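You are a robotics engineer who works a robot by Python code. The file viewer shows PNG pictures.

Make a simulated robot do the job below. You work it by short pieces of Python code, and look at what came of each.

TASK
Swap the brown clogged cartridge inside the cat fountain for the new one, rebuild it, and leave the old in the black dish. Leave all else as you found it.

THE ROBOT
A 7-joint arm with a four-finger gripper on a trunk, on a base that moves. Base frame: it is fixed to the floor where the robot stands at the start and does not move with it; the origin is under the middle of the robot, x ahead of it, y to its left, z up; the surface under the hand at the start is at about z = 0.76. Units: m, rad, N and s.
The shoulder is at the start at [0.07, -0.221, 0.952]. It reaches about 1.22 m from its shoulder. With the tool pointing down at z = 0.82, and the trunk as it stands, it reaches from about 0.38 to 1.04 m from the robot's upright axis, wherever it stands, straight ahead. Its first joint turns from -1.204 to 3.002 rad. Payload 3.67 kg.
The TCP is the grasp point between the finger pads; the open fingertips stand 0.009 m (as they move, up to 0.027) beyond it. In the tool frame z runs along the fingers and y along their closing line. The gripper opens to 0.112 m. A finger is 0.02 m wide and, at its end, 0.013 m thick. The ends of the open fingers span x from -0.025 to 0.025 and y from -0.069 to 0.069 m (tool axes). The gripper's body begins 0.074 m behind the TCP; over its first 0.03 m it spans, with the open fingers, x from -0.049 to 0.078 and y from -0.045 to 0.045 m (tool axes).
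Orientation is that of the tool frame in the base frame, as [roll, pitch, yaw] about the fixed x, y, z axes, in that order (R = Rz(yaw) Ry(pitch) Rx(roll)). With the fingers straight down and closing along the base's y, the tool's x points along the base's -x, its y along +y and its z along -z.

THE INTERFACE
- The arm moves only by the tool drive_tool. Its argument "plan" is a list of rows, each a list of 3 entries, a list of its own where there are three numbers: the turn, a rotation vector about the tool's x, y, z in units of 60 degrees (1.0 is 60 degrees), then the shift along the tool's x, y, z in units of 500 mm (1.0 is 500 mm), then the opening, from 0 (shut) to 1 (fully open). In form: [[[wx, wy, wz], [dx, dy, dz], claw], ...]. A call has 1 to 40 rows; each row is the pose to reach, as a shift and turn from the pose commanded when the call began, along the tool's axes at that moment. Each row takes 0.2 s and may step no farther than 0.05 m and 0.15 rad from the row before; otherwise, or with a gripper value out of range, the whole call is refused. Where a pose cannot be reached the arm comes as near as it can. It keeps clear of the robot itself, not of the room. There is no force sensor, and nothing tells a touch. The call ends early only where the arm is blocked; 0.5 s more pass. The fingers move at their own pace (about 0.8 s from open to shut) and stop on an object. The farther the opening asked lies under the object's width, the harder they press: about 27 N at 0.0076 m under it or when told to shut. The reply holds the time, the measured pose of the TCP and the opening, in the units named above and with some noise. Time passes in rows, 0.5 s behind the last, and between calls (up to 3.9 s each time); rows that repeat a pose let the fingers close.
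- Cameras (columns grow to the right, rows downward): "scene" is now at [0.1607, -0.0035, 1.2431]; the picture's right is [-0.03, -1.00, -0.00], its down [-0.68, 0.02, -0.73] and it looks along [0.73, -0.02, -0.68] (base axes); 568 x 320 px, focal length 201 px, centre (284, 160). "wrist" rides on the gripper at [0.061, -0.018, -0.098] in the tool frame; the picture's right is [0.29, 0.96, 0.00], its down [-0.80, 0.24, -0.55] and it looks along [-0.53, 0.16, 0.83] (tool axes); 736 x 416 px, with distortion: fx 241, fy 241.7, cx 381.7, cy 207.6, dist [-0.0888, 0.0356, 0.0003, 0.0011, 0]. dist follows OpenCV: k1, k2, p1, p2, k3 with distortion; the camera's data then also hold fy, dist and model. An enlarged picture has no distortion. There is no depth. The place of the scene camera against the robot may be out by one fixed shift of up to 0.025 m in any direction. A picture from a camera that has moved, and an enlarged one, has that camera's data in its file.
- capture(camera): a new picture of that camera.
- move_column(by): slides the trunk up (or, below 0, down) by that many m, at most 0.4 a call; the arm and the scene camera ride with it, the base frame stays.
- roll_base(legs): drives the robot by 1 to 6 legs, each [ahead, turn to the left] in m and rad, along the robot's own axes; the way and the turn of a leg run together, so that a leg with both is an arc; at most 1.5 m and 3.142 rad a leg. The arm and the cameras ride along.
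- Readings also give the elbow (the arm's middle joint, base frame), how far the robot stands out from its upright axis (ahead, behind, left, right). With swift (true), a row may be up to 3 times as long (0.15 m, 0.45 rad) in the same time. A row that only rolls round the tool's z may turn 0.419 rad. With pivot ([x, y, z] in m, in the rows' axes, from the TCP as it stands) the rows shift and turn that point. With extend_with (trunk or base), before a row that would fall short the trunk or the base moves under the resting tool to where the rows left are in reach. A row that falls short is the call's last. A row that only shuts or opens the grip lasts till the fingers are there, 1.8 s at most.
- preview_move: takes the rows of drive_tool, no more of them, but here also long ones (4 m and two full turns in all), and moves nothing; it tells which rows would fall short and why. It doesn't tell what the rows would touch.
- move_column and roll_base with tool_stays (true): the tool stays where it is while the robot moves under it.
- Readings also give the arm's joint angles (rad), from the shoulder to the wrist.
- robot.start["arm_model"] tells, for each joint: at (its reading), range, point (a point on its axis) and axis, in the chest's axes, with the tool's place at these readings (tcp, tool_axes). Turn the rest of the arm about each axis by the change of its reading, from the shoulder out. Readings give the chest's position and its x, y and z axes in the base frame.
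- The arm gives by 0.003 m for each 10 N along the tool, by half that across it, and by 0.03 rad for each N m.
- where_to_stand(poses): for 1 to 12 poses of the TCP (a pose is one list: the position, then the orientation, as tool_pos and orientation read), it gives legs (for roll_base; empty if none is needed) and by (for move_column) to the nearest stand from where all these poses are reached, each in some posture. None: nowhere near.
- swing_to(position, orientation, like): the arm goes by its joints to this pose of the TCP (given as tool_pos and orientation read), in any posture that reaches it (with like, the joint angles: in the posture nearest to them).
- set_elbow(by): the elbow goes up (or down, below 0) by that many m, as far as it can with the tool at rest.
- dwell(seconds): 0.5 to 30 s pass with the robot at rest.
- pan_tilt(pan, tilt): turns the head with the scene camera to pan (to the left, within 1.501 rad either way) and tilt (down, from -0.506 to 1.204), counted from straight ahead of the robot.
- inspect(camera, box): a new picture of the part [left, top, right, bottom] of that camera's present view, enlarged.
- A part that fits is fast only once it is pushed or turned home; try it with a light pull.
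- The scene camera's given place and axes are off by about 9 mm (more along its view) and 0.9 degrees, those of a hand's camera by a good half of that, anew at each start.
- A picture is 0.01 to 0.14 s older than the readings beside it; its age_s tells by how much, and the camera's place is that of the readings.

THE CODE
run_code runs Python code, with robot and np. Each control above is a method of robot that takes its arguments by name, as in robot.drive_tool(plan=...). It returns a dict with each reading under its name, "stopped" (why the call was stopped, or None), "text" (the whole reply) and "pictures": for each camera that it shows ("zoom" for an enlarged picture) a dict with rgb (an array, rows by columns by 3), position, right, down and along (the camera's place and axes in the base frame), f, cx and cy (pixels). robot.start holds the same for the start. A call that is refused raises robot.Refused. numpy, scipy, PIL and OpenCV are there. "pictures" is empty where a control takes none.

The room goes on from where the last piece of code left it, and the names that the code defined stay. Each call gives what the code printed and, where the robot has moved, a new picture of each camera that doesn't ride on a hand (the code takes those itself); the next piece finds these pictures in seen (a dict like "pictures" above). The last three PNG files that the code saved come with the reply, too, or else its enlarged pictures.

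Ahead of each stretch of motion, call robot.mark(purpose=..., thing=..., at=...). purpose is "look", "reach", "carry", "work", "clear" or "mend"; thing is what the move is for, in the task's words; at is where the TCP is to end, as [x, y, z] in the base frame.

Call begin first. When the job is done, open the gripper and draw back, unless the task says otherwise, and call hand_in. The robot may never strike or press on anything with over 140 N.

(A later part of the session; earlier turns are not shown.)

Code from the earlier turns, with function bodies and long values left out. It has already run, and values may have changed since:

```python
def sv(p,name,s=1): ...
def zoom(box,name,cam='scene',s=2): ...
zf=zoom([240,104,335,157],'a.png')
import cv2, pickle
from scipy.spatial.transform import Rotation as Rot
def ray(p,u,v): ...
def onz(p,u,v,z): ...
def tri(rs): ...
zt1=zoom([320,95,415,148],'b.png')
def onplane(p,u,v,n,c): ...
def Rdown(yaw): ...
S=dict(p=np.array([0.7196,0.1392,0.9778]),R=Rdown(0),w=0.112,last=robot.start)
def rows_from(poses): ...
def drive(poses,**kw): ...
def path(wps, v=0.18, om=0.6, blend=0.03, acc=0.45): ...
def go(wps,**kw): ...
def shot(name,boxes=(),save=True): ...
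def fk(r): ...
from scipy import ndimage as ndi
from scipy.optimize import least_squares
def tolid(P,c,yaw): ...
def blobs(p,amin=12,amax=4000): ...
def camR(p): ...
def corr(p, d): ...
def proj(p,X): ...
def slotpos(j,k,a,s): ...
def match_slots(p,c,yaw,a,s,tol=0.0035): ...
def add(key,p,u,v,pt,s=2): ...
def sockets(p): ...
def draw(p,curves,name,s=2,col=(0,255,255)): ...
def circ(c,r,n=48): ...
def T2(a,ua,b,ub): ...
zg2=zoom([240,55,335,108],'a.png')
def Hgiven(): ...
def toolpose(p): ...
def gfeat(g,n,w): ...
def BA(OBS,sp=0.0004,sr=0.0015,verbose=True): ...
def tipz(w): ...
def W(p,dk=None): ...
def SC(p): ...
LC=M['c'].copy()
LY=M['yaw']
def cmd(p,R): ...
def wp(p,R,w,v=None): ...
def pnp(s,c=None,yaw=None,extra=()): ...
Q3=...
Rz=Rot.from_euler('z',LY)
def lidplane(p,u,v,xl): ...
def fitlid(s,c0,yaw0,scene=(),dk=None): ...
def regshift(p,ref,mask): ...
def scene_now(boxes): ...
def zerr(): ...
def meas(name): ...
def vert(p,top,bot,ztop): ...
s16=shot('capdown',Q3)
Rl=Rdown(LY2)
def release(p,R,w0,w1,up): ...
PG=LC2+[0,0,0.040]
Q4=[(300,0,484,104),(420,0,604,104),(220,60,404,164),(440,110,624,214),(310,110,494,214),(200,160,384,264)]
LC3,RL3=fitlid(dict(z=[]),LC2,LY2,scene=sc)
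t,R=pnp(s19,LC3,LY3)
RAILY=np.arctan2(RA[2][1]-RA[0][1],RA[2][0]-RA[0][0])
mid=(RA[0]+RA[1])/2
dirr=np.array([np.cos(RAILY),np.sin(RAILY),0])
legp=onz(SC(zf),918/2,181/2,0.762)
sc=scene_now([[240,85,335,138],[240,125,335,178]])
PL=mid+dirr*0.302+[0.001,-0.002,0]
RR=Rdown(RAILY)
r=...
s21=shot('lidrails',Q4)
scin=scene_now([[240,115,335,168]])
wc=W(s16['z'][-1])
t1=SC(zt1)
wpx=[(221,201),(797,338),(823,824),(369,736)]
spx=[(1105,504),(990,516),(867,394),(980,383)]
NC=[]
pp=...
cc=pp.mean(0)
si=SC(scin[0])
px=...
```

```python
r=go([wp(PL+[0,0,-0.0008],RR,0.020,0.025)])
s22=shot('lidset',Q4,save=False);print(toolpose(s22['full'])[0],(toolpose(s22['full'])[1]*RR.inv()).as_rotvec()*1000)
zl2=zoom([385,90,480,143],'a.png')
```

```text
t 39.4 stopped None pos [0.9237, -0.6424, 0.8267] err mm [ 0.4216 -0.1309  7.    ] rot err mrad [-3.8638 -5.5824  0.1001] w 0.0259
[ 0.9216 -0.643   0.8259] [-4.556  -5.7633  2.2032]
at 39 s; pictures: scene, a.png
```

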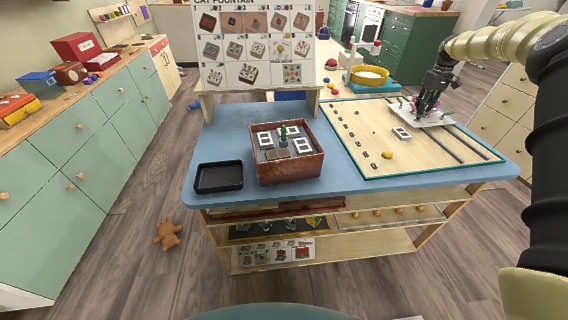

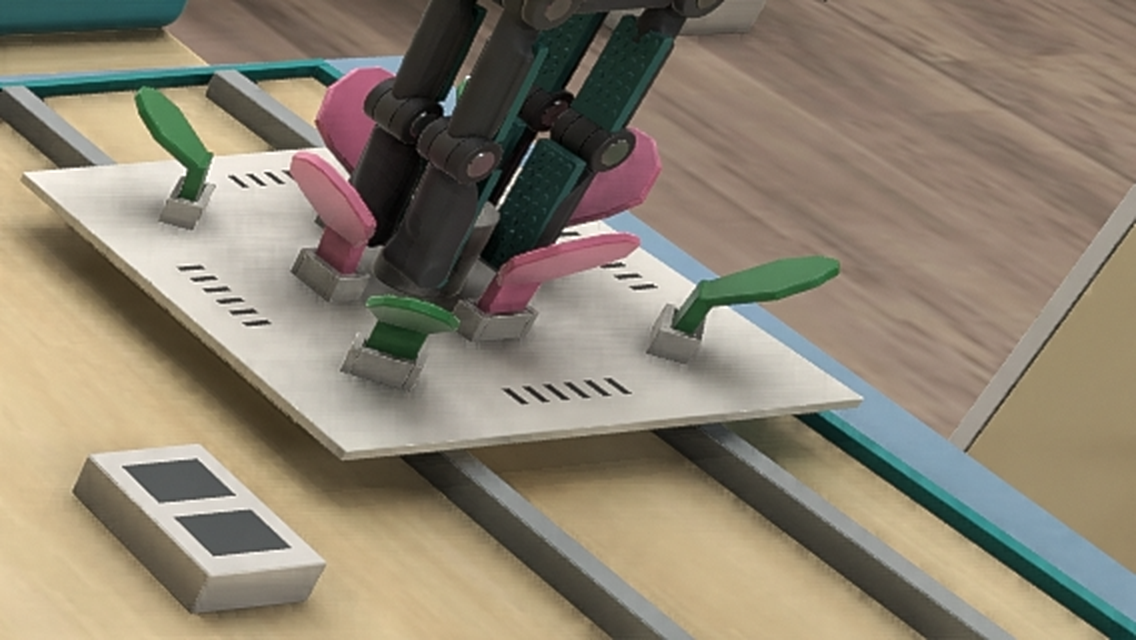

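```python
PL[2]=0.8265
robot.mark(purpose='clear',thing='lid of the fountain',at=(PL+[0,0,0.07]).tolist())
p0,R0=cmd(PL,RR);S0=dict(S);S['p']=p0;S['w']=0.038
ps=path([wp(PL+[0,0,0.07],RR,0.038,0.1)]);S.update(S0)
r=drive([(p0,R0,0.020),(p0,R0,0.020),(p0,R0,0.031),(p0,R0,0.038)]+ps)
s23=shot('lidleft',Q3,save=False)
c4,R4_=fitlid(s23,PL-[0,0,0.04],RAILY)
CB=LC+Rz.apply([-0.054,0.031,-0.0175]);Rl=Rdown(LY)
robot.mark(purpose='reach',thing='brown clogged cartridge',at=[CB[0],CB[1],CB[2]+0.0155])
r=go([wp([0.86,-0.56,0.935],Rdown(0.15),0.038,0.2),wp([0.60,-0.13,0.96],Rl,0.082,0.22),wp([CB[0]-0.003,CB[1]-0.01,0.945],Rl,0.082,0.15),wp([CB[0],CB[1],0.925],Rl,0.082,0.1),wp([CB[0],CB[1],0.895],Rl,0.082,0.08)],blend=0.035)
Q5=[(310,100,494,204),(280,170,464,274),(380,170,564,274),(200,100,384,204),(420,90,604,194),(300,20,484,124)]
s24=shot('abovebrown',Q5);print(toolpose(s24['full'])[0],(toolpose(s24['full'])[1]*Rl.inv()).as_rotvec()*1000)
sv(s24['z'][0],'a.png',2)
zd=zoom([175,150,270,203],'b.png')
```

```text
t 42.3 stopped None pos [0.9216, -0.6431, 0.8952] err mm [-1.6784 -0.8309 -1.3   ] rot err mrad [-2.1569 -3.3271  0.1077] w 0.0375
lid fit n 21 rms 0.24 c [ 0.9234 -0.6426  0.7866] vs home mm [ 139.0065 -654.024   -76.2041] rot [ -0.2479   2.8467 -59.9805]
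t 47.3 stopped None pos [0.5955, -0.0095, 0.8951] err mm [-1.2589  0.4175  0.1   ] rot err mrad [-2.1388 -2.4794 -2.7002] w 0.0821
[ 0.5949 -0.01    0.8949] [ 0.8569 -2.3941 -2.206 ]
at 47 s; pictures: scene, w.png, a.png, b.png
```

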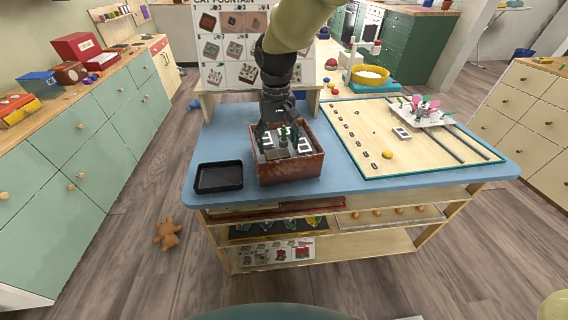

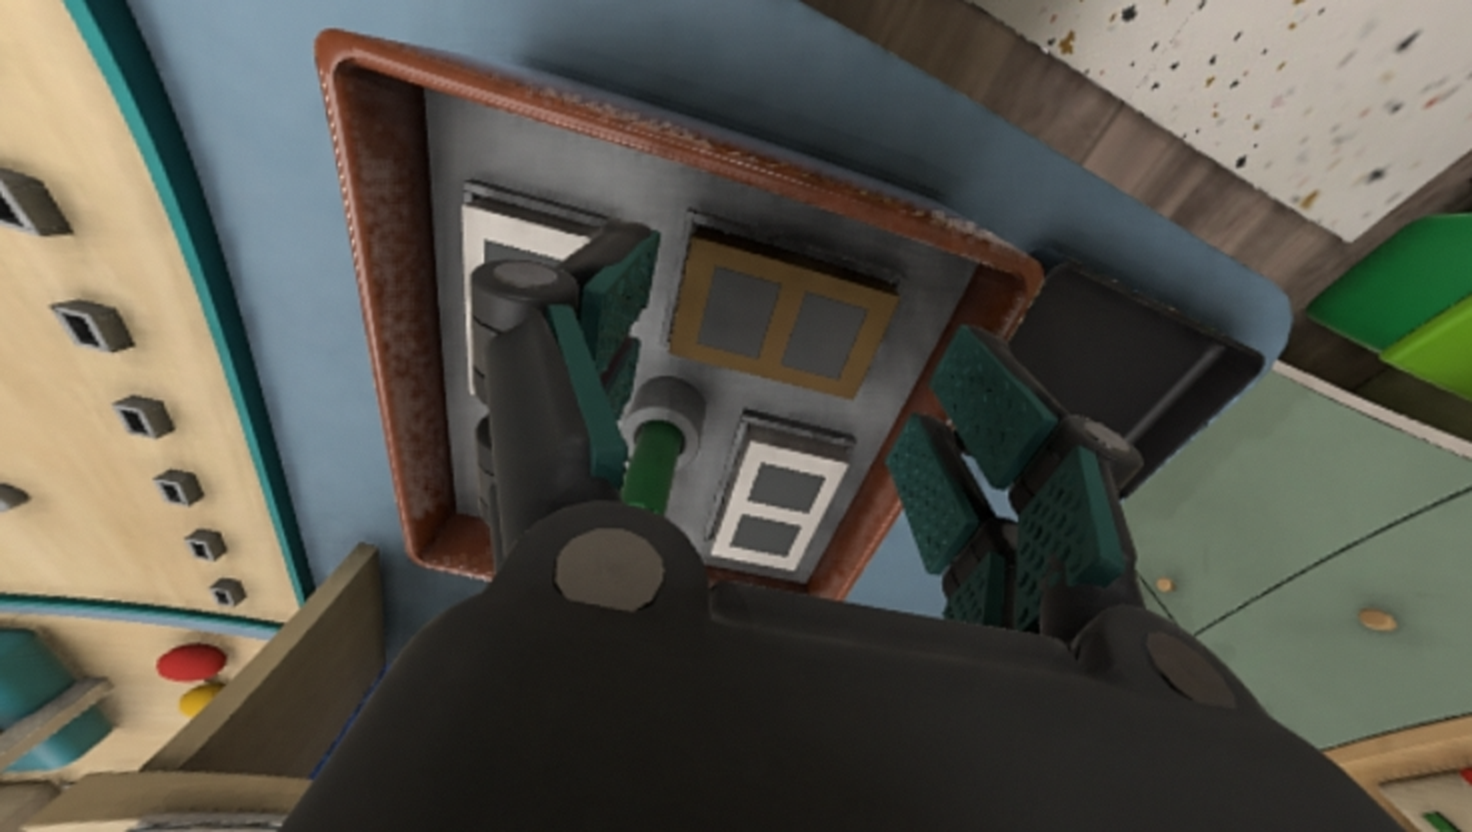

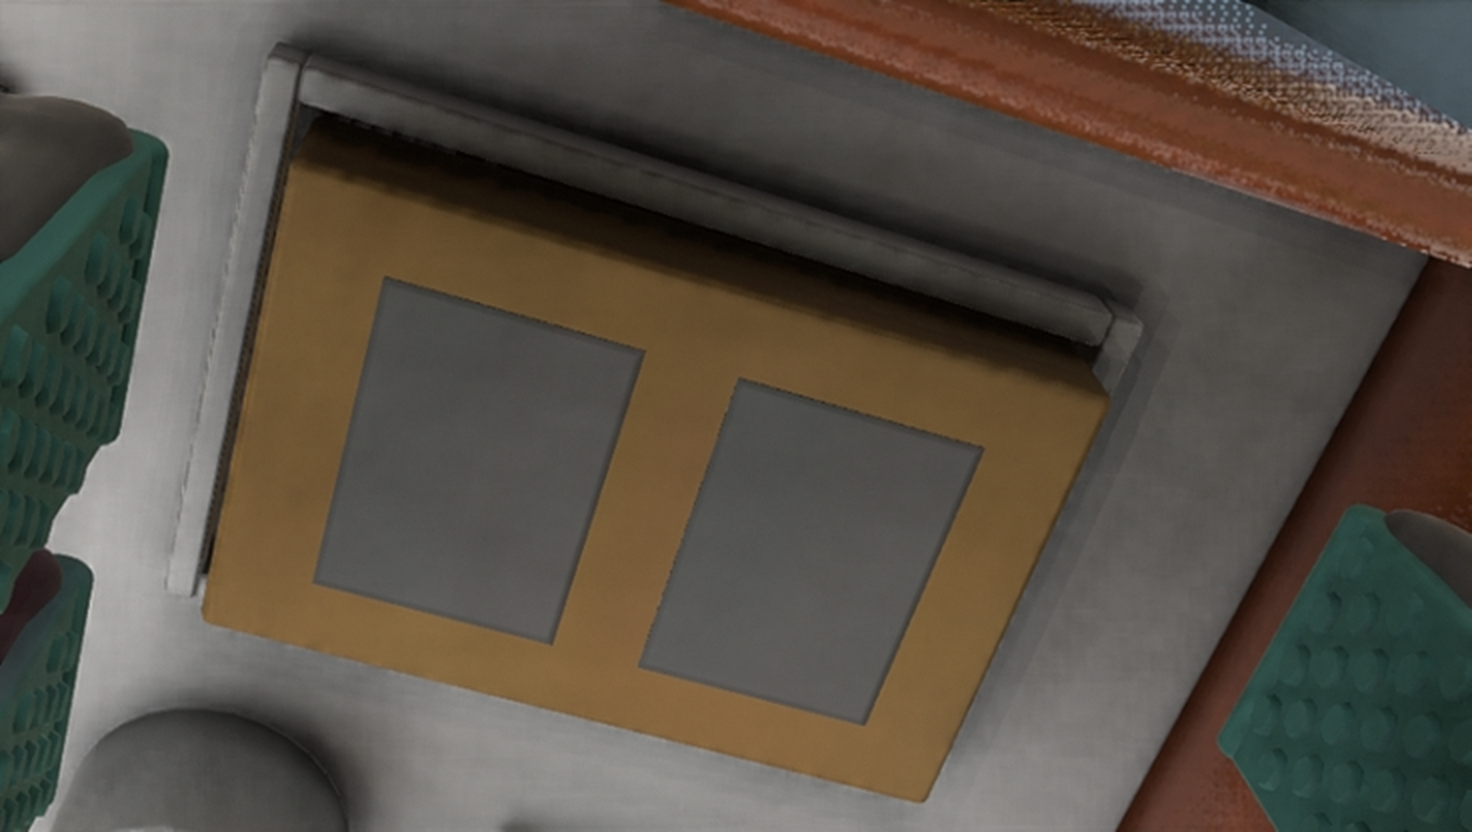

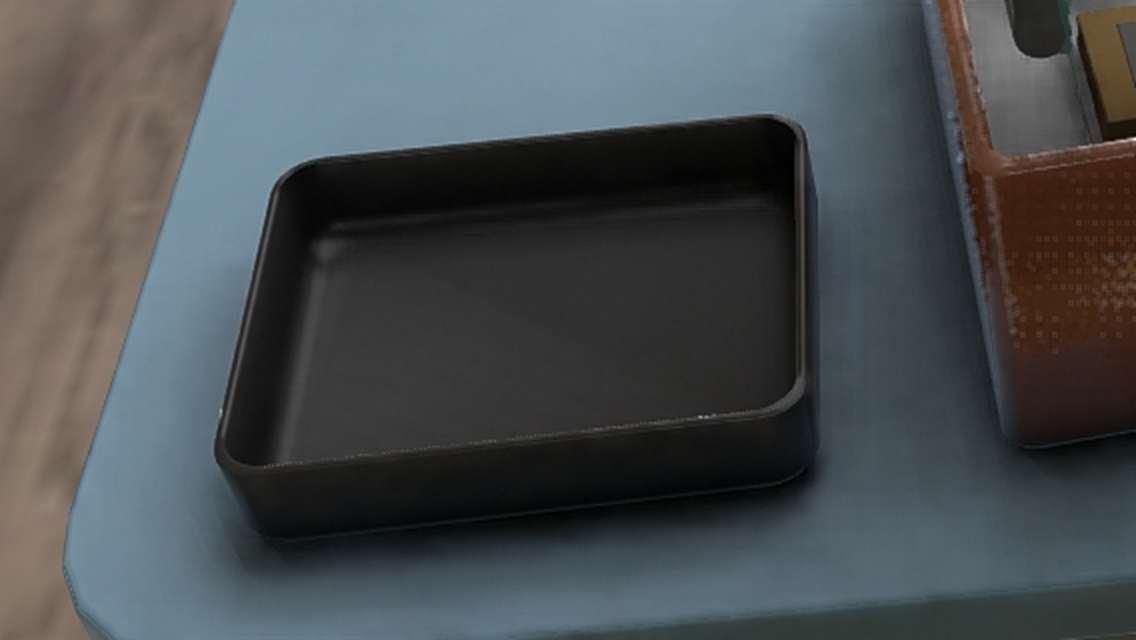

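```python
wb=W(s24['z'][0])
bp=[(383,276),(646,350),(553,645),(313,583),(738,377),(985,447),(866,725),(638,666)]
bs=[(337,443),(425,430),(446,502),(356,515),(455,425),(539,412),(565,484),(479,497)]  # scene, other order
pairs=[((383,276),(565,484)),((646,350),(479,497)),((553,645),(455,425)),((313,583),(539,412)),((738,377),(446,502)),((985,447),(356,515)),((866,725),(337,443)),((638,666),(425,430))]
PP=np.array([T2(wb,a_,si,b_)[0] for a_,b_ in pairs]);print(PP.mean(0),PP[:,2],[round(T2(wb,a_,si,b_)[1][0]*1000,2) for a_,b_ in pairs])
for zt in (0.844,0.8455,0.847):
    pp=np.array([onz(wb,u/2-.25,v/2-.25,zt) for u,v in bp]);cc=pp.mean(0)
    d=(pp[5]+pp[6]-pp[0]-pp[3]);yw=np.arctan2(d[1],d[0])-np.pi/2
    print(zt,cc,yw,(tolid(pp,cc,yw)[:,:2]*1000).round(2).tolist())
    print('   outer',(tolid(np.array([onz(wb,u/2-.25,v/2-.25,zt) for u,v in [(288,160),(1111,396),(926,803),(201,620)]]),cc,yw)[:,:2]*1000).round(1).tolist())
    print('   pocket outer',(tolid(np.array([onz(wb,u/2-.25,v/2-.25,zt-0.010) for u,v in [(268,57),(1143,326),(165,589)]]),cc,yw)[:,:2]*1000).round(1).tolist(),'inner',(tolid(np.array([onz(wb,u/2-.25,v/2-.25,zt-0.010) for u,v in [(298,101),(1100,346)]]),cc,yw)[:,:2]*1000).round(1).tolist())
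print('wall height',vert(si,(233,408),(236,425),0.8355),vert(si,(418,383),(419,398),0.8355))
dz=SC(zd)
for zt in (0.785,0.79):
    print(zt,vert(dz,(520,446),(527,510),zt)[1])
    ed=[np.array([onz(dz,u/2,v/2,zt) for u,v in e]) for e in ([(330,157),(750,115)],[(807,160),(807,380)],[(270,477),(760,419)],[(268,215),(219,440)])]
    print([e.round(4).tolist() for e in ed])
```

```text
[ 0.5967 -0.0104  0.8451] [0.8442 0.845  0.8453 0.845  0.8449 0.8452 0.8454 0.8455] [0.02, 0.14, 0.35, 0.33, 0.02, 0.2, 0.2, 0.43]
0.844 [ 0.5972 -0.0099  0.844 ] 0.21476173474866056 [[-14.07, -26.2], [-14.13, -4.03], [14.12, -4.02], [14.08, -26.12], [-14.06, 4.0], [-14.08, 26.15], [14.09, 26.21], [14.04, 4.01]]
   outer [[-20.8, -35.3], [-21.1, 34.5], [20.5, 34.8], [20.4, -35.0]]
   pocket outer [[-25.6, -39.2], [-25.0, 38.4], [23.5, -39.6]] inner [[-22.9, -36.2], [-22.4, 35.5]]
0.8455 [ 0.5967 -0.0103  0.8455] 0.2147617347486619 [[-13.93, -25.95], [-13.99, -3.99], [13.98, -3.98], [13.94, -25.86], [-13.92, 3.96], [-13.94, 25.89], [13.95, 25.96], [13.9, 3.97]]
   outer [[-20.6, -35.0], [-20.9, 34.2], [20.3, 34.5], [20.2, -34.7]]
   pocket outer [[-25.3, -38.8], [-24.8, 38.0], [23.3, -39.2]] inner [[-22.7, -35.8], [-22.1, 35.2]]
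0.847 [ 0.5961 -0.0107  0.847 ] 0.21476173474866123 [[-13.79, -25.69], [-13.85, -3.95], [13.84, -3.94], [13.8, -25.6], [-13.78, 3.92], [-13.8, 25.63], [13.81, 25.7], [13.76, 3.93]]
   outer [[-20.4, -34.6], [-20.7, 33.8], [20.1, 34.1], [20.0, -34.3]]
   pocket outer [[-25.0, -38.4], [-24.5, 37.7], [23.2, -38.8]] inner [[-22.4, -35.5], [-21.9, 34.9]]
wall height (array([0.6307, 0.0458, 0.8355]), array([0.6308, 0.0455, 0.8297])) (array([ 0.6398, -0.0023,  0.8355]), array([ 0.6398, -0.0024,  0.8304]))
0.785 [0.5215 0.1643 0.7621]
[[[0.625, 0.2331, 0.785], [0.6389, 0.1221, 0.785]], [[0.6205, 0.1043, 0.785], [0.5419, 0.095, 0.785]], [[0.5149, 0.2184, 0.785], [0.5296, 0.1049, 0.785]], [[0.6031, 0.2436, 0.785], [0.5266, 0.2338, 0.785]]]
0.79 [0.5174 0.1624 0.7674]
[[[0.6197, 0.2304, 0.79], [0.6335, 0.1206, 0.79]], [[0.6153, 0.103, 0.79], [0.5375, 0.0938, 0.79]], [[0.5108, 0.2159, 0.79], [0.5254, 0.1036, 0.79]], [[0.5981, 0.2408, 0.79], [0.5224, 0.2311, 0.79]]]
at 47 s; pictures: none, as the robot has not moved
```

```python
BIAS=dict(p=np.array([-0.0015,-0.0003,0.0]),r=np.array([0,-0.001,-0.002]))
CB=np.array([0.5968,-0.0103,0.8452]);YB=0.213;RB=Rdown(YB)
PB=CB+[0,0,-0.0075+tipz(0.068)];print(PB)
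ps=path([wp(PB,RB,0.082,0.06)]);p0,R0=cmd(PB,RB)
r=drive(ps+[(p0,R0,0.082),(p0,R0,0.072),(p0,R0,0.058),(p0,R0,0.058)])
s25=shot('browngrip',Q5,save=False);print(toolpose(s25['full'])[0],(toolpose(s25['full'])[1]*RB.inv()).as_rotvec()*1000)
robot.mark(purpose='carry',thing='brown clogged cartridge, to the black dish',at=[0.5745,0.169,0.798])
r=go([wp(PB+[0,0,0.013],RB,0.058,0.03)])
s26=shot('brownup',Q5)
sc=scene_now([[240,115,335,168]]);sv(sc[0],'a.png',2)
```

```text
[ 0.5968 -0.0103  0.8613]
t 49.5 stopped None pos [0.5968, -0.011, 0.8616] err mm [-1.5    -1.      0.2916] rot err mrad [-0.5765 -1.1272  2.5929] w 0.0705
[ 0.5968 -0.0096  0.8612] [1.1359 1.8255 6.0139]
t 50.4 stopped None pos [0.598, -0.0097, 0.8744] err mm [-0.3     0.3     0.0916] rot err mrad [-0.5765 -1.1272  2.5929] w 0.07
scene shift px [ 0.0028 -0.2783]
at 50 s; pictures: scene, w.png, a.png
```

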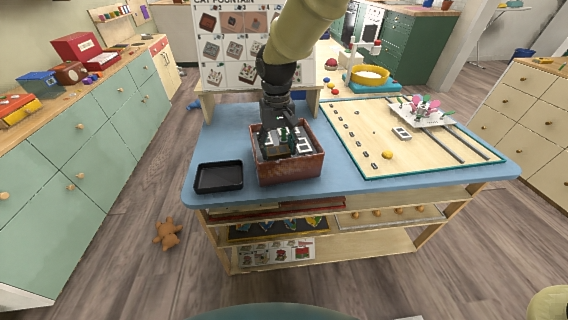

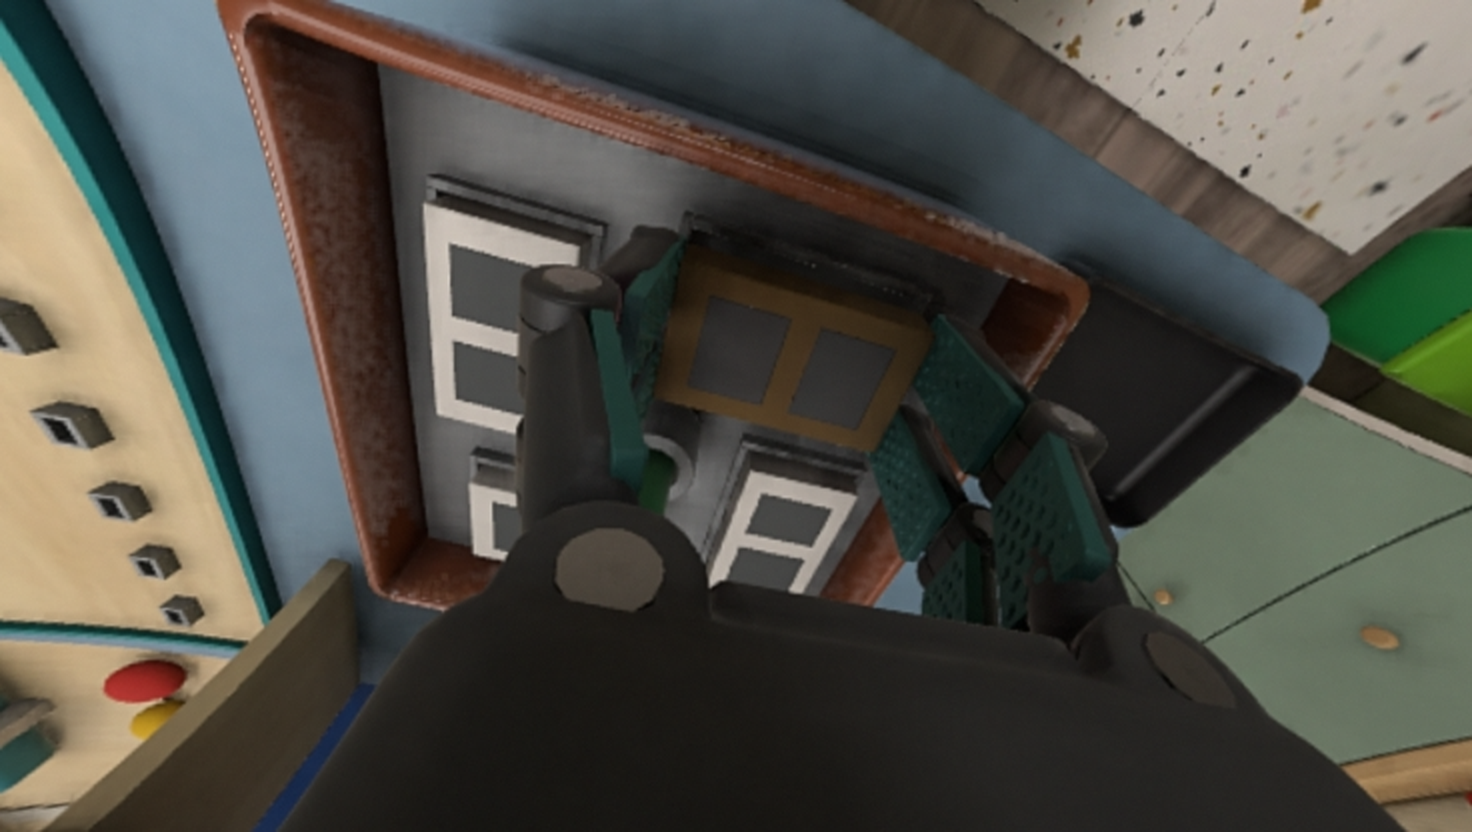

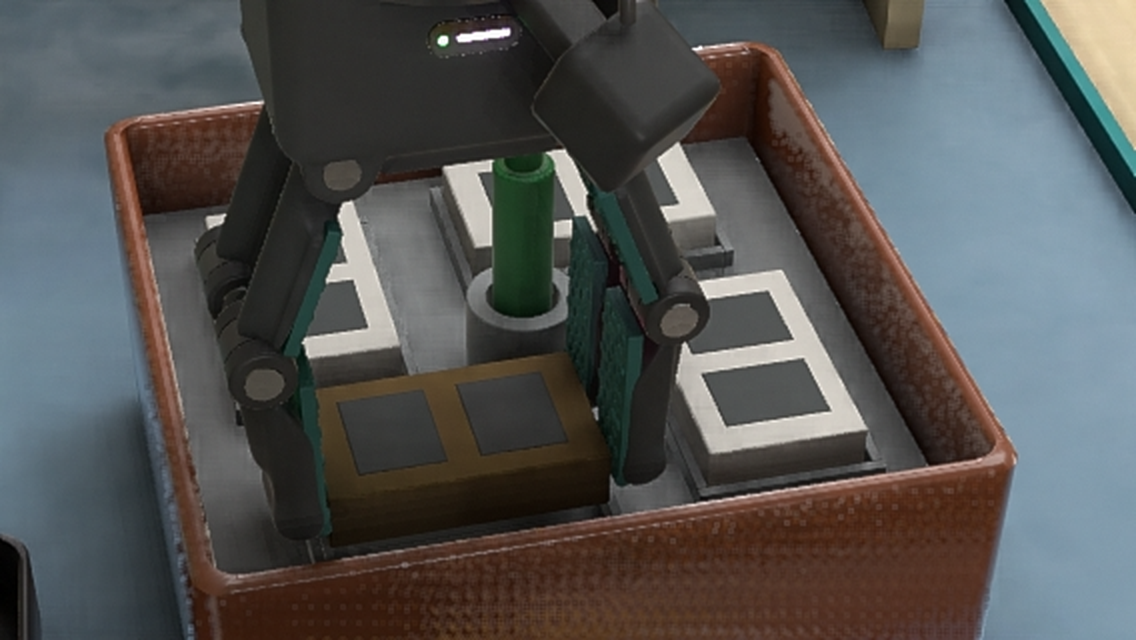

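```python
PD=np.array([0.5745,0.169,0.7975]);RD=Rdown(0.125)
r=go([wp(PB+[0,0,0.052],RB,0.058,0.12),wp([0.578,0.14,0.912],RD,0.058,0.18),wp(PD+[0,0,0.07],RD,0.058,0.15),wp(PD+[0,0,0.012],RD,0.058,0.1),wp(PD,RD,0.058,0.03)],blend=0.03)
s27=shot('indish',Q5);print(toolpose(s27['full'])[0],(toolpose(s27['full'])[1]*RD.inv()).as_rotvec()*1000)
zoom([175,140,270,193],'a.png')
sc=scene_now([[240,115,335,168]]);sv(sc[0],'b.png',2)
```

```text
t 53.5 stopped None pos [0.576, 0.1688, 0.7965] err mm [-0.  -0.5 -1. ] rot err mrad [-1.7051 -0.2128  3.5943] w 0.07
[0.5757 0.1701 0.7956] [-2.0061 -0.5388  5.5018]
scene shift px [-0.1828 -0.4714]
at 54 s; pictures: scene, w.png, a.png, b.png
```

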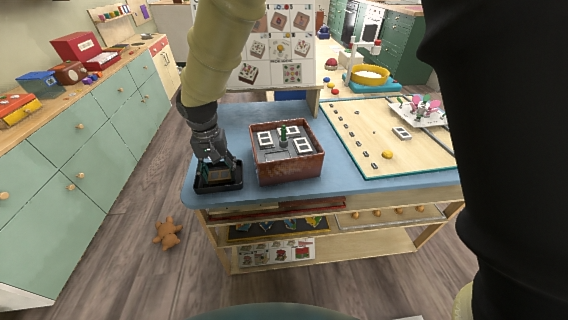

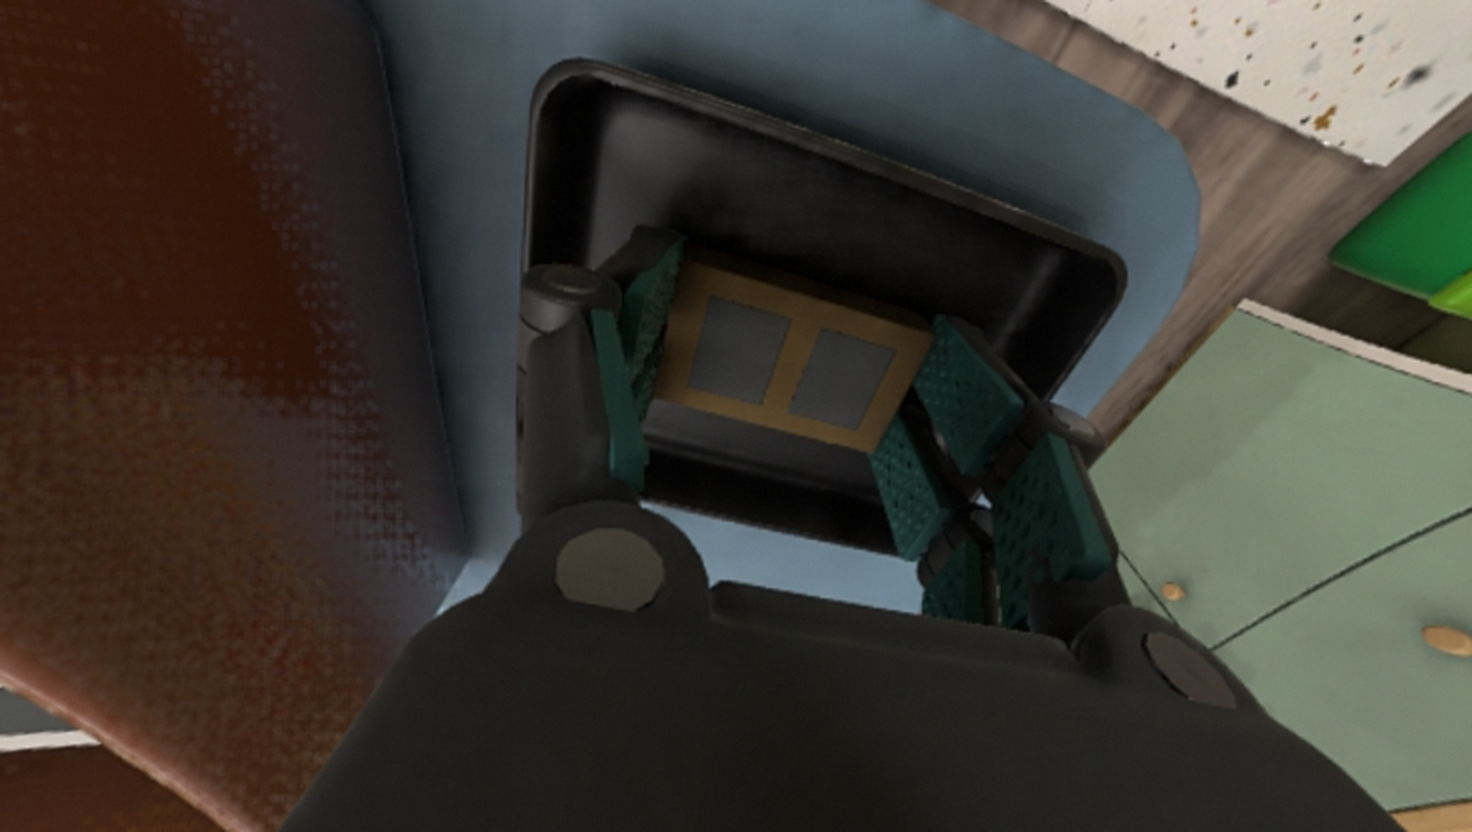

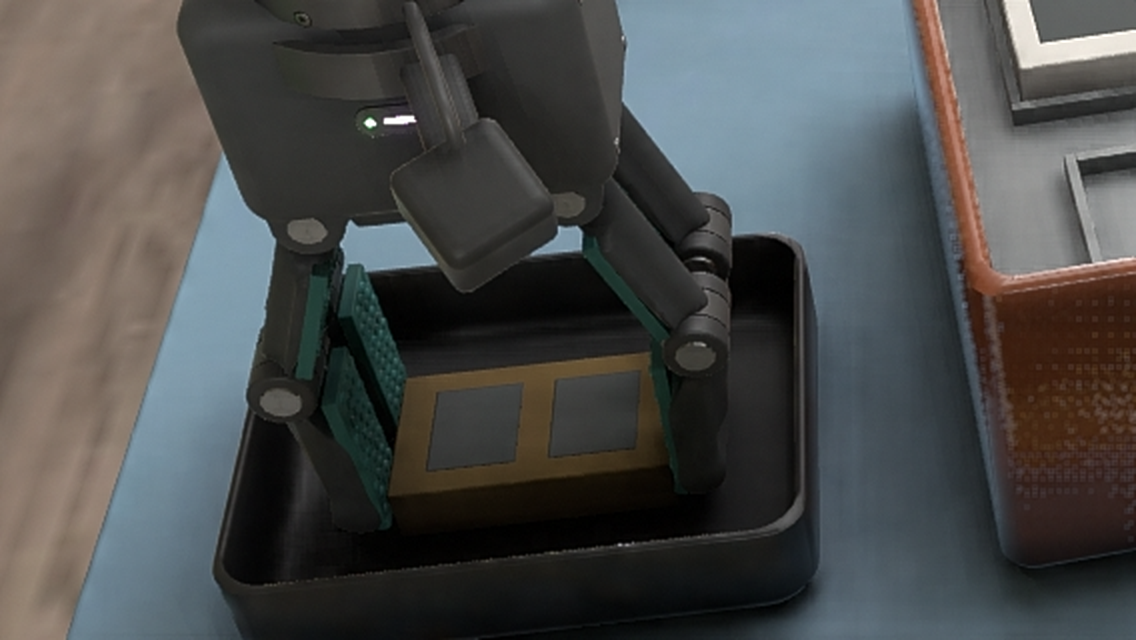

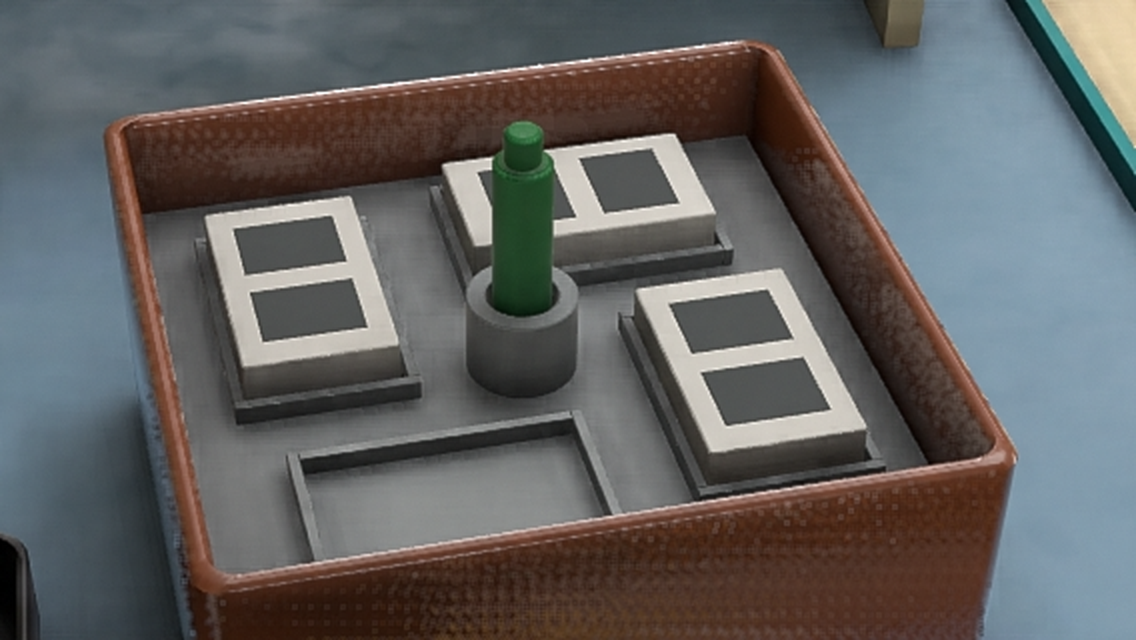

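```python
pk=SC(sc[0])
robot.mark(purpose='clear',thing='old cartridge in the black dish',at=(PD+[0,0,0.06]).tolist())
r=release(PD,RD,0.074,0.082,0.06)
s28=shot('dishleft',Q5[:1],save=False)
BIAS=dict(p=np.array([-0.0008,-0.0005,0.0]),r=np.zeros(3))
CN=np.array([0.788,-0.5007,0.781]);YN=0.1335-np.pi/2;RN=Rdown(YN)
wps=[wp([0.578,0.16,0.925],Rdown(0.08),0.082,0.18),wp([0.61,0.06,0.96],Rdown(-0.15),0.082,0.22),wp([0.70,-0.25,0.955],Rdown(-0.9),0.082,0.22),wp([CN[0]-0.005,CN[1]+0.015,0.885],RN,0.082,0.2),wp([CN[0],CN[1],0.86],RN,0.082,0.12),wp([CN[0],CN[1],0.828],RN,0.082,0.08)]
ps=path(wps,blend=0.04,om=0.68)
print(len(ps),robot.preview_move(plan=rows_from(ps))['text'])
robot.mark(purpose='reach',thing='new cartridge',at=[CN[0],CN[1],0.797])
r=drive(ps);print(r['text'])
s29=shot('abovenew',Q5);print(toolpose(s29['full'])[0],(toolpose(s29['full'])[1]*RN.inv()).as_rotvec()*1000)
sv(s29['z'][0],'a.png',2)
zn=zoom([360,100,455,153],'b.png')
```

```text
t 55.8 stopped None pos [0.5748, 0.17, 0.858] err mm [-1.2  0.7  0.5] rot err mrad [-1.4482 -2.1963  3.5926] w 0.0822
24 every row is in reach
t 61.0 stopped None pos [0.7895, -0.4999, 0.8274] err mm [ 0.7  0.3 -0.6] rot err mrad [ 5.1674 -0.9137 -0.3003] w 0.0822
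t: 61.0
tool_pos: [0.7895, -0.4999, 0.8274]
orientation: [3.14, -0.005, 1.704]
width: 0.0822
joint angles: [2.468, 0.342, -0.176, 1.522, -0.185, -0.897, 1.203]
elbow: [0.3995, -0.403, 1.3096]
joints allow a turn about the tool's z of: [2.618, -4.712]
trunk travel left (down, up): [-0.4, 0.44]
robot x, y, heading: [-0.0019, 0.0006, 0.001]
stands out: [0.854, 0.28, 0.3, 0.557]
chest position: [0.0009, -0.0012, 0.9611]
chest axes: [[1.0, -0.0001, -0.0005], [0.0001, 1.0, 0.0007], [0.0005, -0.0007, 1.0]]
head pan, tilt: [-0.031, 0.749]
[ 0.7878 -0.5018  0.8274] [ 4.0771 -3.6853 -2.3029]
at 61 s; pictures: scene, w.png, a.png, b.png
```

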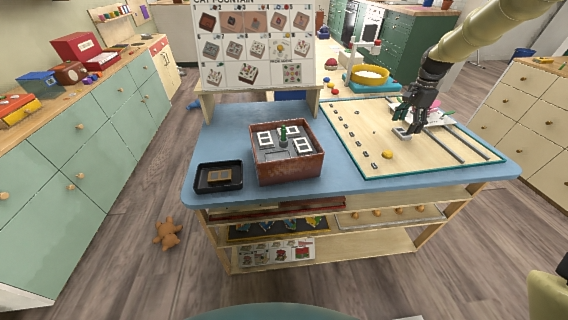

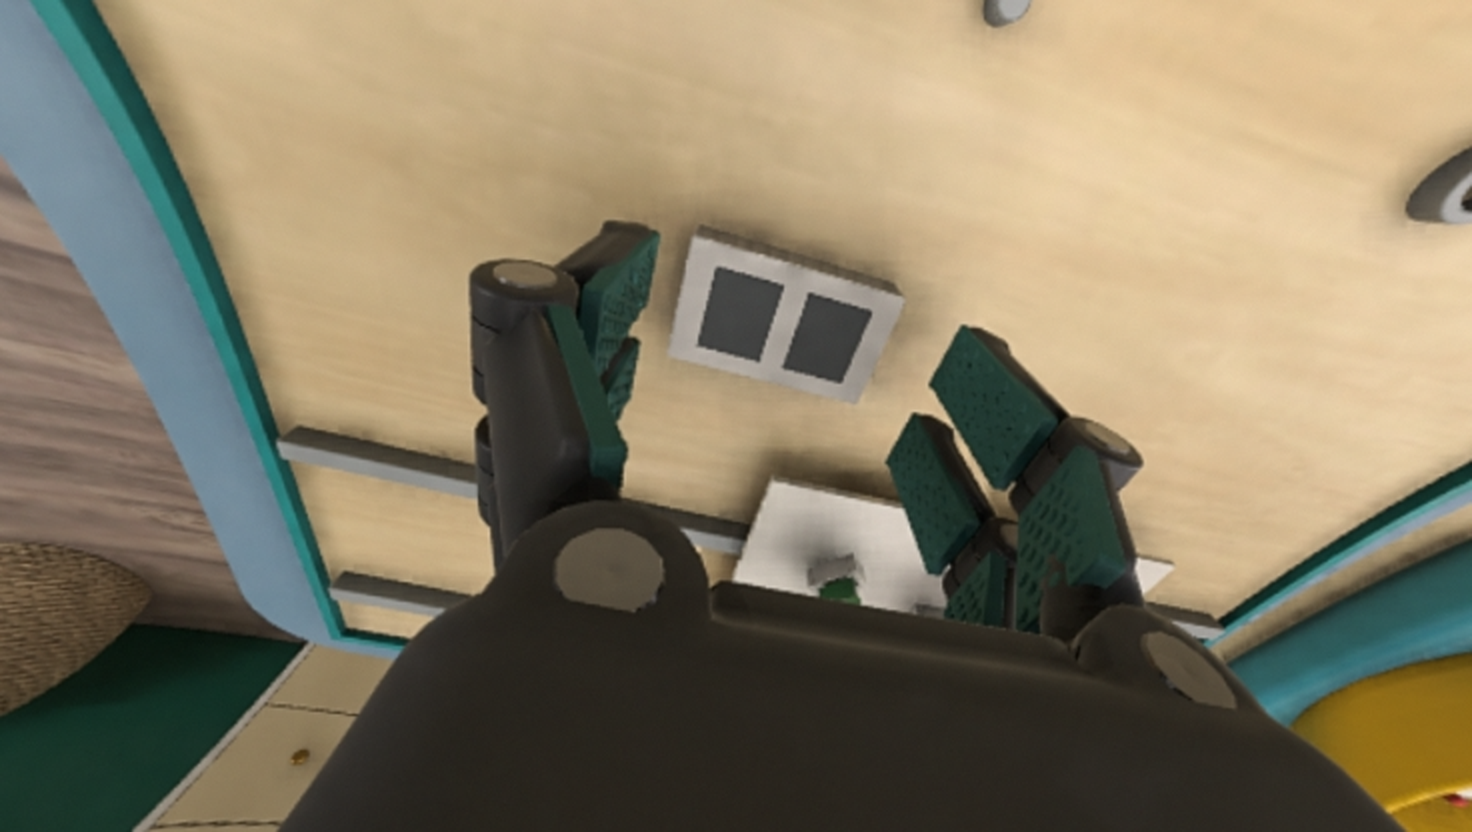

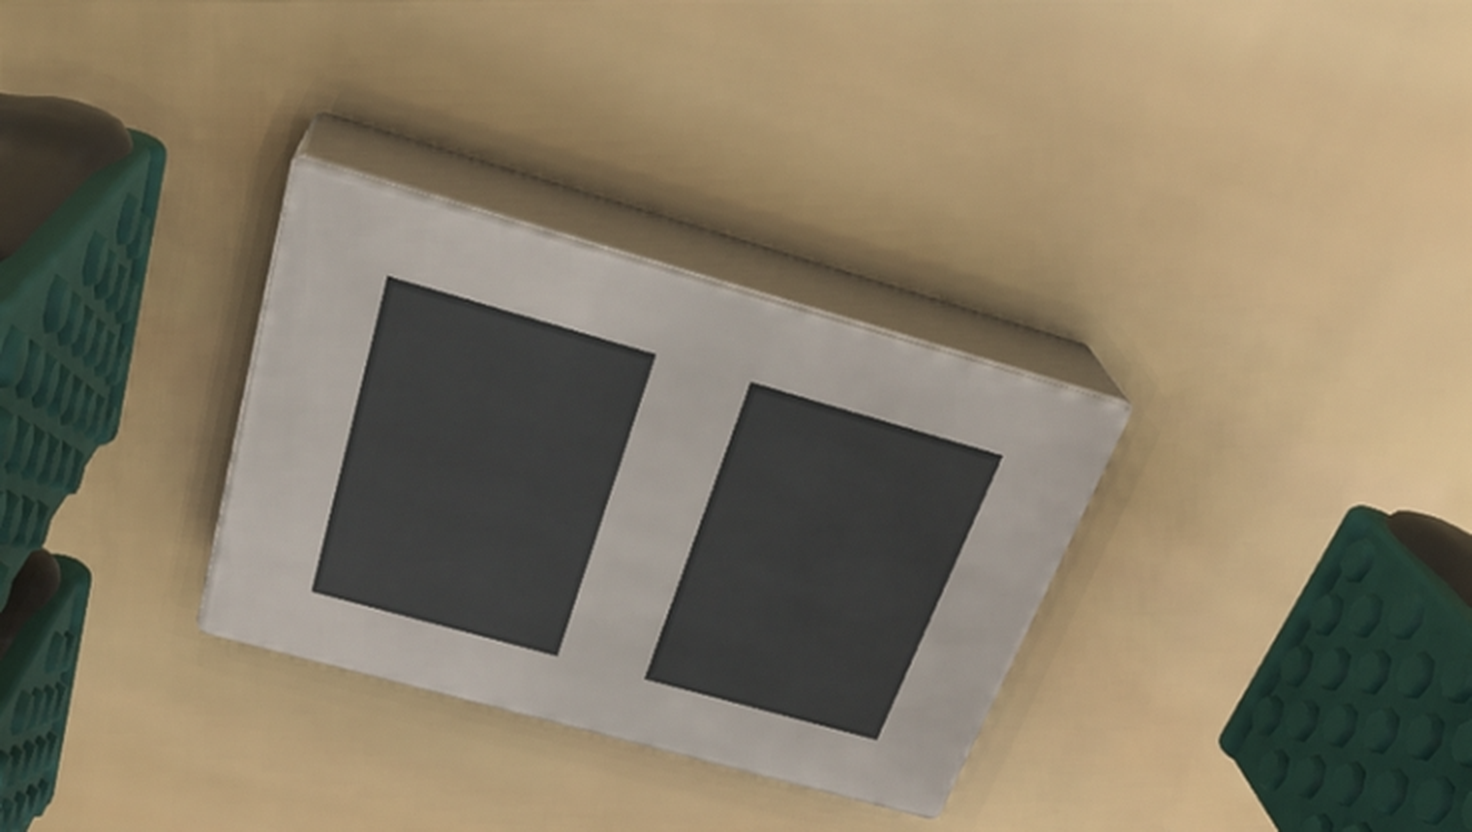

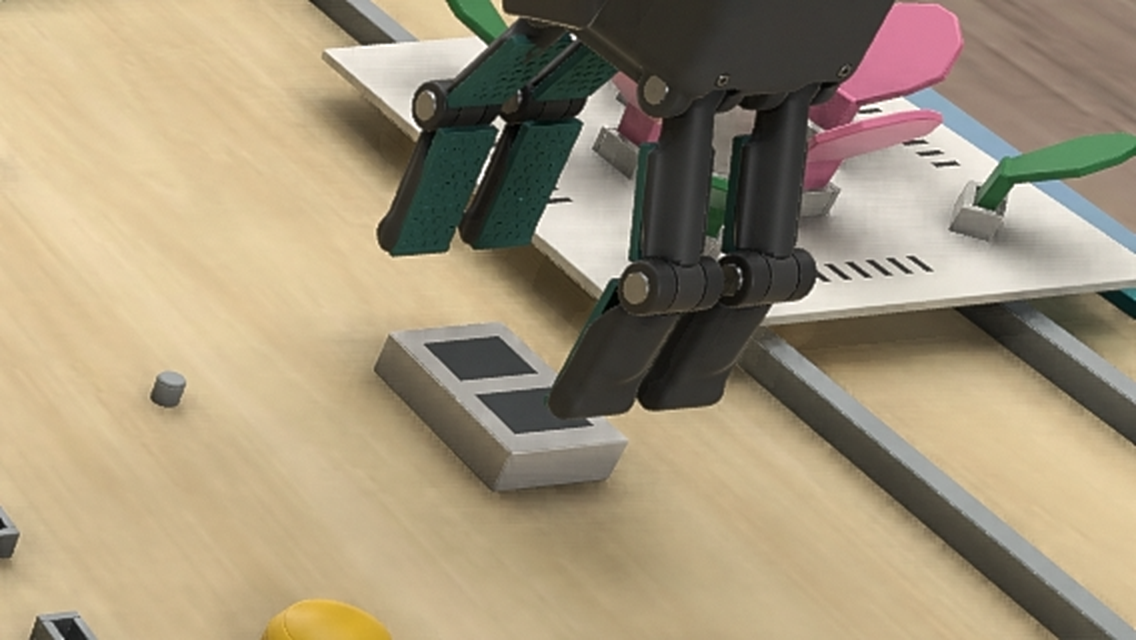

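```python
def patch_segs():
    out=[]
    for y0,y1 in((-0.026,-0.004),(0.004,0.026)):
        q=np.array([[-0.014,y0,0],[0.014,y0,0],[0.014,y1,0],[-0.014,y1,0]])
        for i in range(4): out.append((q[i],q[(i+1)%4]))
    return out
def edge_pts(p,c,R,segs,rng,chan,minstep=12):
    im=cv2.GaussianBlur(chan(p['rgb'].astype(np.float32)),(0,0),0.8);out=[]
    for a,b in segs:
        A,B=proj(p,c+R.apply(np.array([a,b])));d=(B-A)/np.linalg.norm(B-A);n=np.array([-d[1],d[0]])
        for t in np.linspace(0.12,0.88,10):
            q=proj(p,c+R.apply(a+t*(b-a)))[0];ss=np.arange(-rng,rng+.01,0.25);xy=q+np.outer(ss,n)
            if xy.min()<2 or xy[:,0].max()>im.shape[1]-3 or xy[:,1].max()>im.shape[0]-3: continue
            v=ndi.map_coordinates(im,[xy[:,1],xy[:,0]],order=3,prefilter=False);g=np.abs(np.gradient(v));i=int(g.argmax())
            if i<3 or i>len(g)-4 or g[i]*12<minstep: continue
            w=g[i-3:i+4]**2;out.append((p,q+n*(ss[i-3:i+4]@w/w.sum()),a,b))
    return out
def fit_edges(pics,c,R,segs,chan=lambda x:x[...,0],free=(0,1,2,5),rngs=(14,4,3),tag=''):
    c=np.array(c,float)
    for rng in rngs:
        E=sum([edge_pts(p,c,R,segs,max(2.5,rng*p['f']/np.linalg.norm(c-p['position'])/6000),chan) for p in pics],[])
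        def res(x):
            d=np.zeros(6);d[list(free)]=x;cc=c+d[:3];RR_=Rot.from_rotvec(d[3:])*R;o=[]
            for p,q,a,b in E:
                A,B=proj(p,cc+RR_.apply(np.array([a,b])));e=B-A;o.append((e[0]*(q-A)[1]-e[1]*(q-A)[0])/np.linalg.norm(e))
            return np.array(o)
        sol=least_squares(res,np.zeros(len(free)),x_scale=0.001,loss='cauchy',f_scale=0.5);d=np.zeros(6);d[list(free)]=sol.x
        c=c+d[:3];R=Rot.from_rotvec(d[3:])*R
    print(tag,'n',len(E),'med res',np.median(np.abs(sol.fun)).round(2),'c',c,'rpy',R.as_euler('xyz'));return c,R
def Zr(y): return Rot.from_euler('z',y)
cb,Rb=fit_edges([W(s24['z'][0])],[0.5967,-0.0103,0.8452],Zr(0.2148),patch_segs(),tag='brown hover')
cn,Rn=fit_edges([W(s29['z'][0])],CN+[0,-0.0008,0],Zr(YN),patch_segs(),tag='new hover')
cn2,Rn2=fit_edges([W(s16['z'][-1])],CN,Zr(YN),patch_segs(),tag='new far view')
t,R=toolpose(s29['full']);print('rel',R.inv().apply(cn-t)*1000,'bias',(t-S['p'])*1000)
```

```text
brown hover n 80 med res 0.15 c [ 0.5968 -0.0103  0.8452] rpy [0.    0.    0.213]
new hover n 80 med res 0.09 c [ 0.7876 -0.5022  0.7818] rpy [ 0.      0.     -1.4344]
new far view n 80 med res 0.02 c [ 0.7872 -0.5005  0.7818] rpy [ 0.      0.     -1.4336]
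rel [-0.5148 -0.427  45.5666] bias [-1.0142 -1.6232 -0.6399]
at 61 s; pictures: none, as the robot has not moved
```

```python
BIAS=dict(p=t-S['p'],r=np.array([0,0,-0.002]))
RN=Rdown(-1.4344);PN=cn+[0,0,0.016]
ps=path([wp(PN,RN,0.082,0.06)]);p0,R0=cmd(PN,RN)
r=drive(ps+[(p0,R0,0.082),(p0,R0,0.072),(p0,R0,0.058),(p0,R0,0.058)])
def inhand(s,guess,tag):
    t,R=toolpose(s['full']);c,Rc=fit_edges([W(s['z'][0])],t+R.apply(guess),R*Rdown(0).inv(),patch_segs(),free=(0,1,2,3,4,5),tag=tag)
    rel=R.inv().apply(c-t);rr=R.inv()*Rc;print('  in hand',rel*1000,(rr*Rdown(0)).as_rotvec()*1000);return rel,rr
s30=shot('newgrip',Q5,save=False);inhand(s25,[0,0,0.016],'brown grip');inhand(s26,[0,0,0.016],'brown up');rel,rr=inhand(s30,[0,0,0.016],'new grip')
assert 0.066<r['width']<0.073
robot.mark(purpose='carry',thing='new cartridge, to the empty pocket',at=PB.tolist())
wps=[wp(PN+[0,0,0.04],RN,0.058,0.1)]
BIAS=dict(p=np.array([-0.0013,-0.0001,0.0]),r=np.zeros(3))
wps+=[wp([0.77,-0.465,0.895],Rdown(-1.25),0.058,0.2),wp([0.665,-0.26,0.945],Rdown(-0.35),0.058,0.2),wp([0.60,-0.05,0.945],RB,0.058,0.2),wp([CB[0],CB[1],0.925],RB,0.058,0.12),wp(PB+[0,0,0.016],RB,0.058,0.08)]
r=go(wps,blend=0.03,om=0.68)
s31=shot('abovepocket',Q5);rel,rr=inhand(s31,[0,0,0.016],'new hover')
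sv(s31['z'][0],'a.png',2)
sc=scene_now([[240,115,335,168]]);sv(sc[0],'b.png',2)
```

```text
t 63.1 stopped None pos [0.7894, -0.5003, 0.797] err mm [ 0.7878  0.2806 -1.4305] rot err mrad [-3.3309  2.151   1.8035] w 0.0699
brown grip n 67 med res 0.04 c [ 0.5963 -0.0097  0.8446] rpy [ 0.0028 -0.0048  0.2146]
  in hand [ 0.4447 -0.022  16.6594] [-1.2785 -6.3696  4.4077]
brown up n 67 med res 0.04 c [ 0.5974 -0.0096  0.8575] rpy [ 0.0032 -0.0075  0.2149]
  in hand [ 0.438  -0.0201 16.6791] [-1.3048 -6.7902  4.4883]
new grip n 66 med res 0.03 c [ 0.7878 -0.5011  0.7812] rpy [ 0.0016 -0.0042 -1.4279]
  in hand [-0.0367 -0.0137 16.5438] [-2.5248 -2.9484 -0.6898]
t 68.2 stopped None pos [0.5964, -0.0104, 0.8783] err mm [-1.7    -0.2     0.9916] rot err mrad [-3.2961 -1.7444  4.5909] w 0.0699
new hover n 66 med res 0.04 c [ 0.5967 -0.011   0.8615] rpy [-0.0006 -0.0059  0.2165]
  in hand [-0.0173 -0.0183 16.532 ] [-2.417  -3.0428 -0.4085]
scene shift px [0.0586 0.1392]
at 68 s; pictures: scene, w.png, a.png, b.png
```

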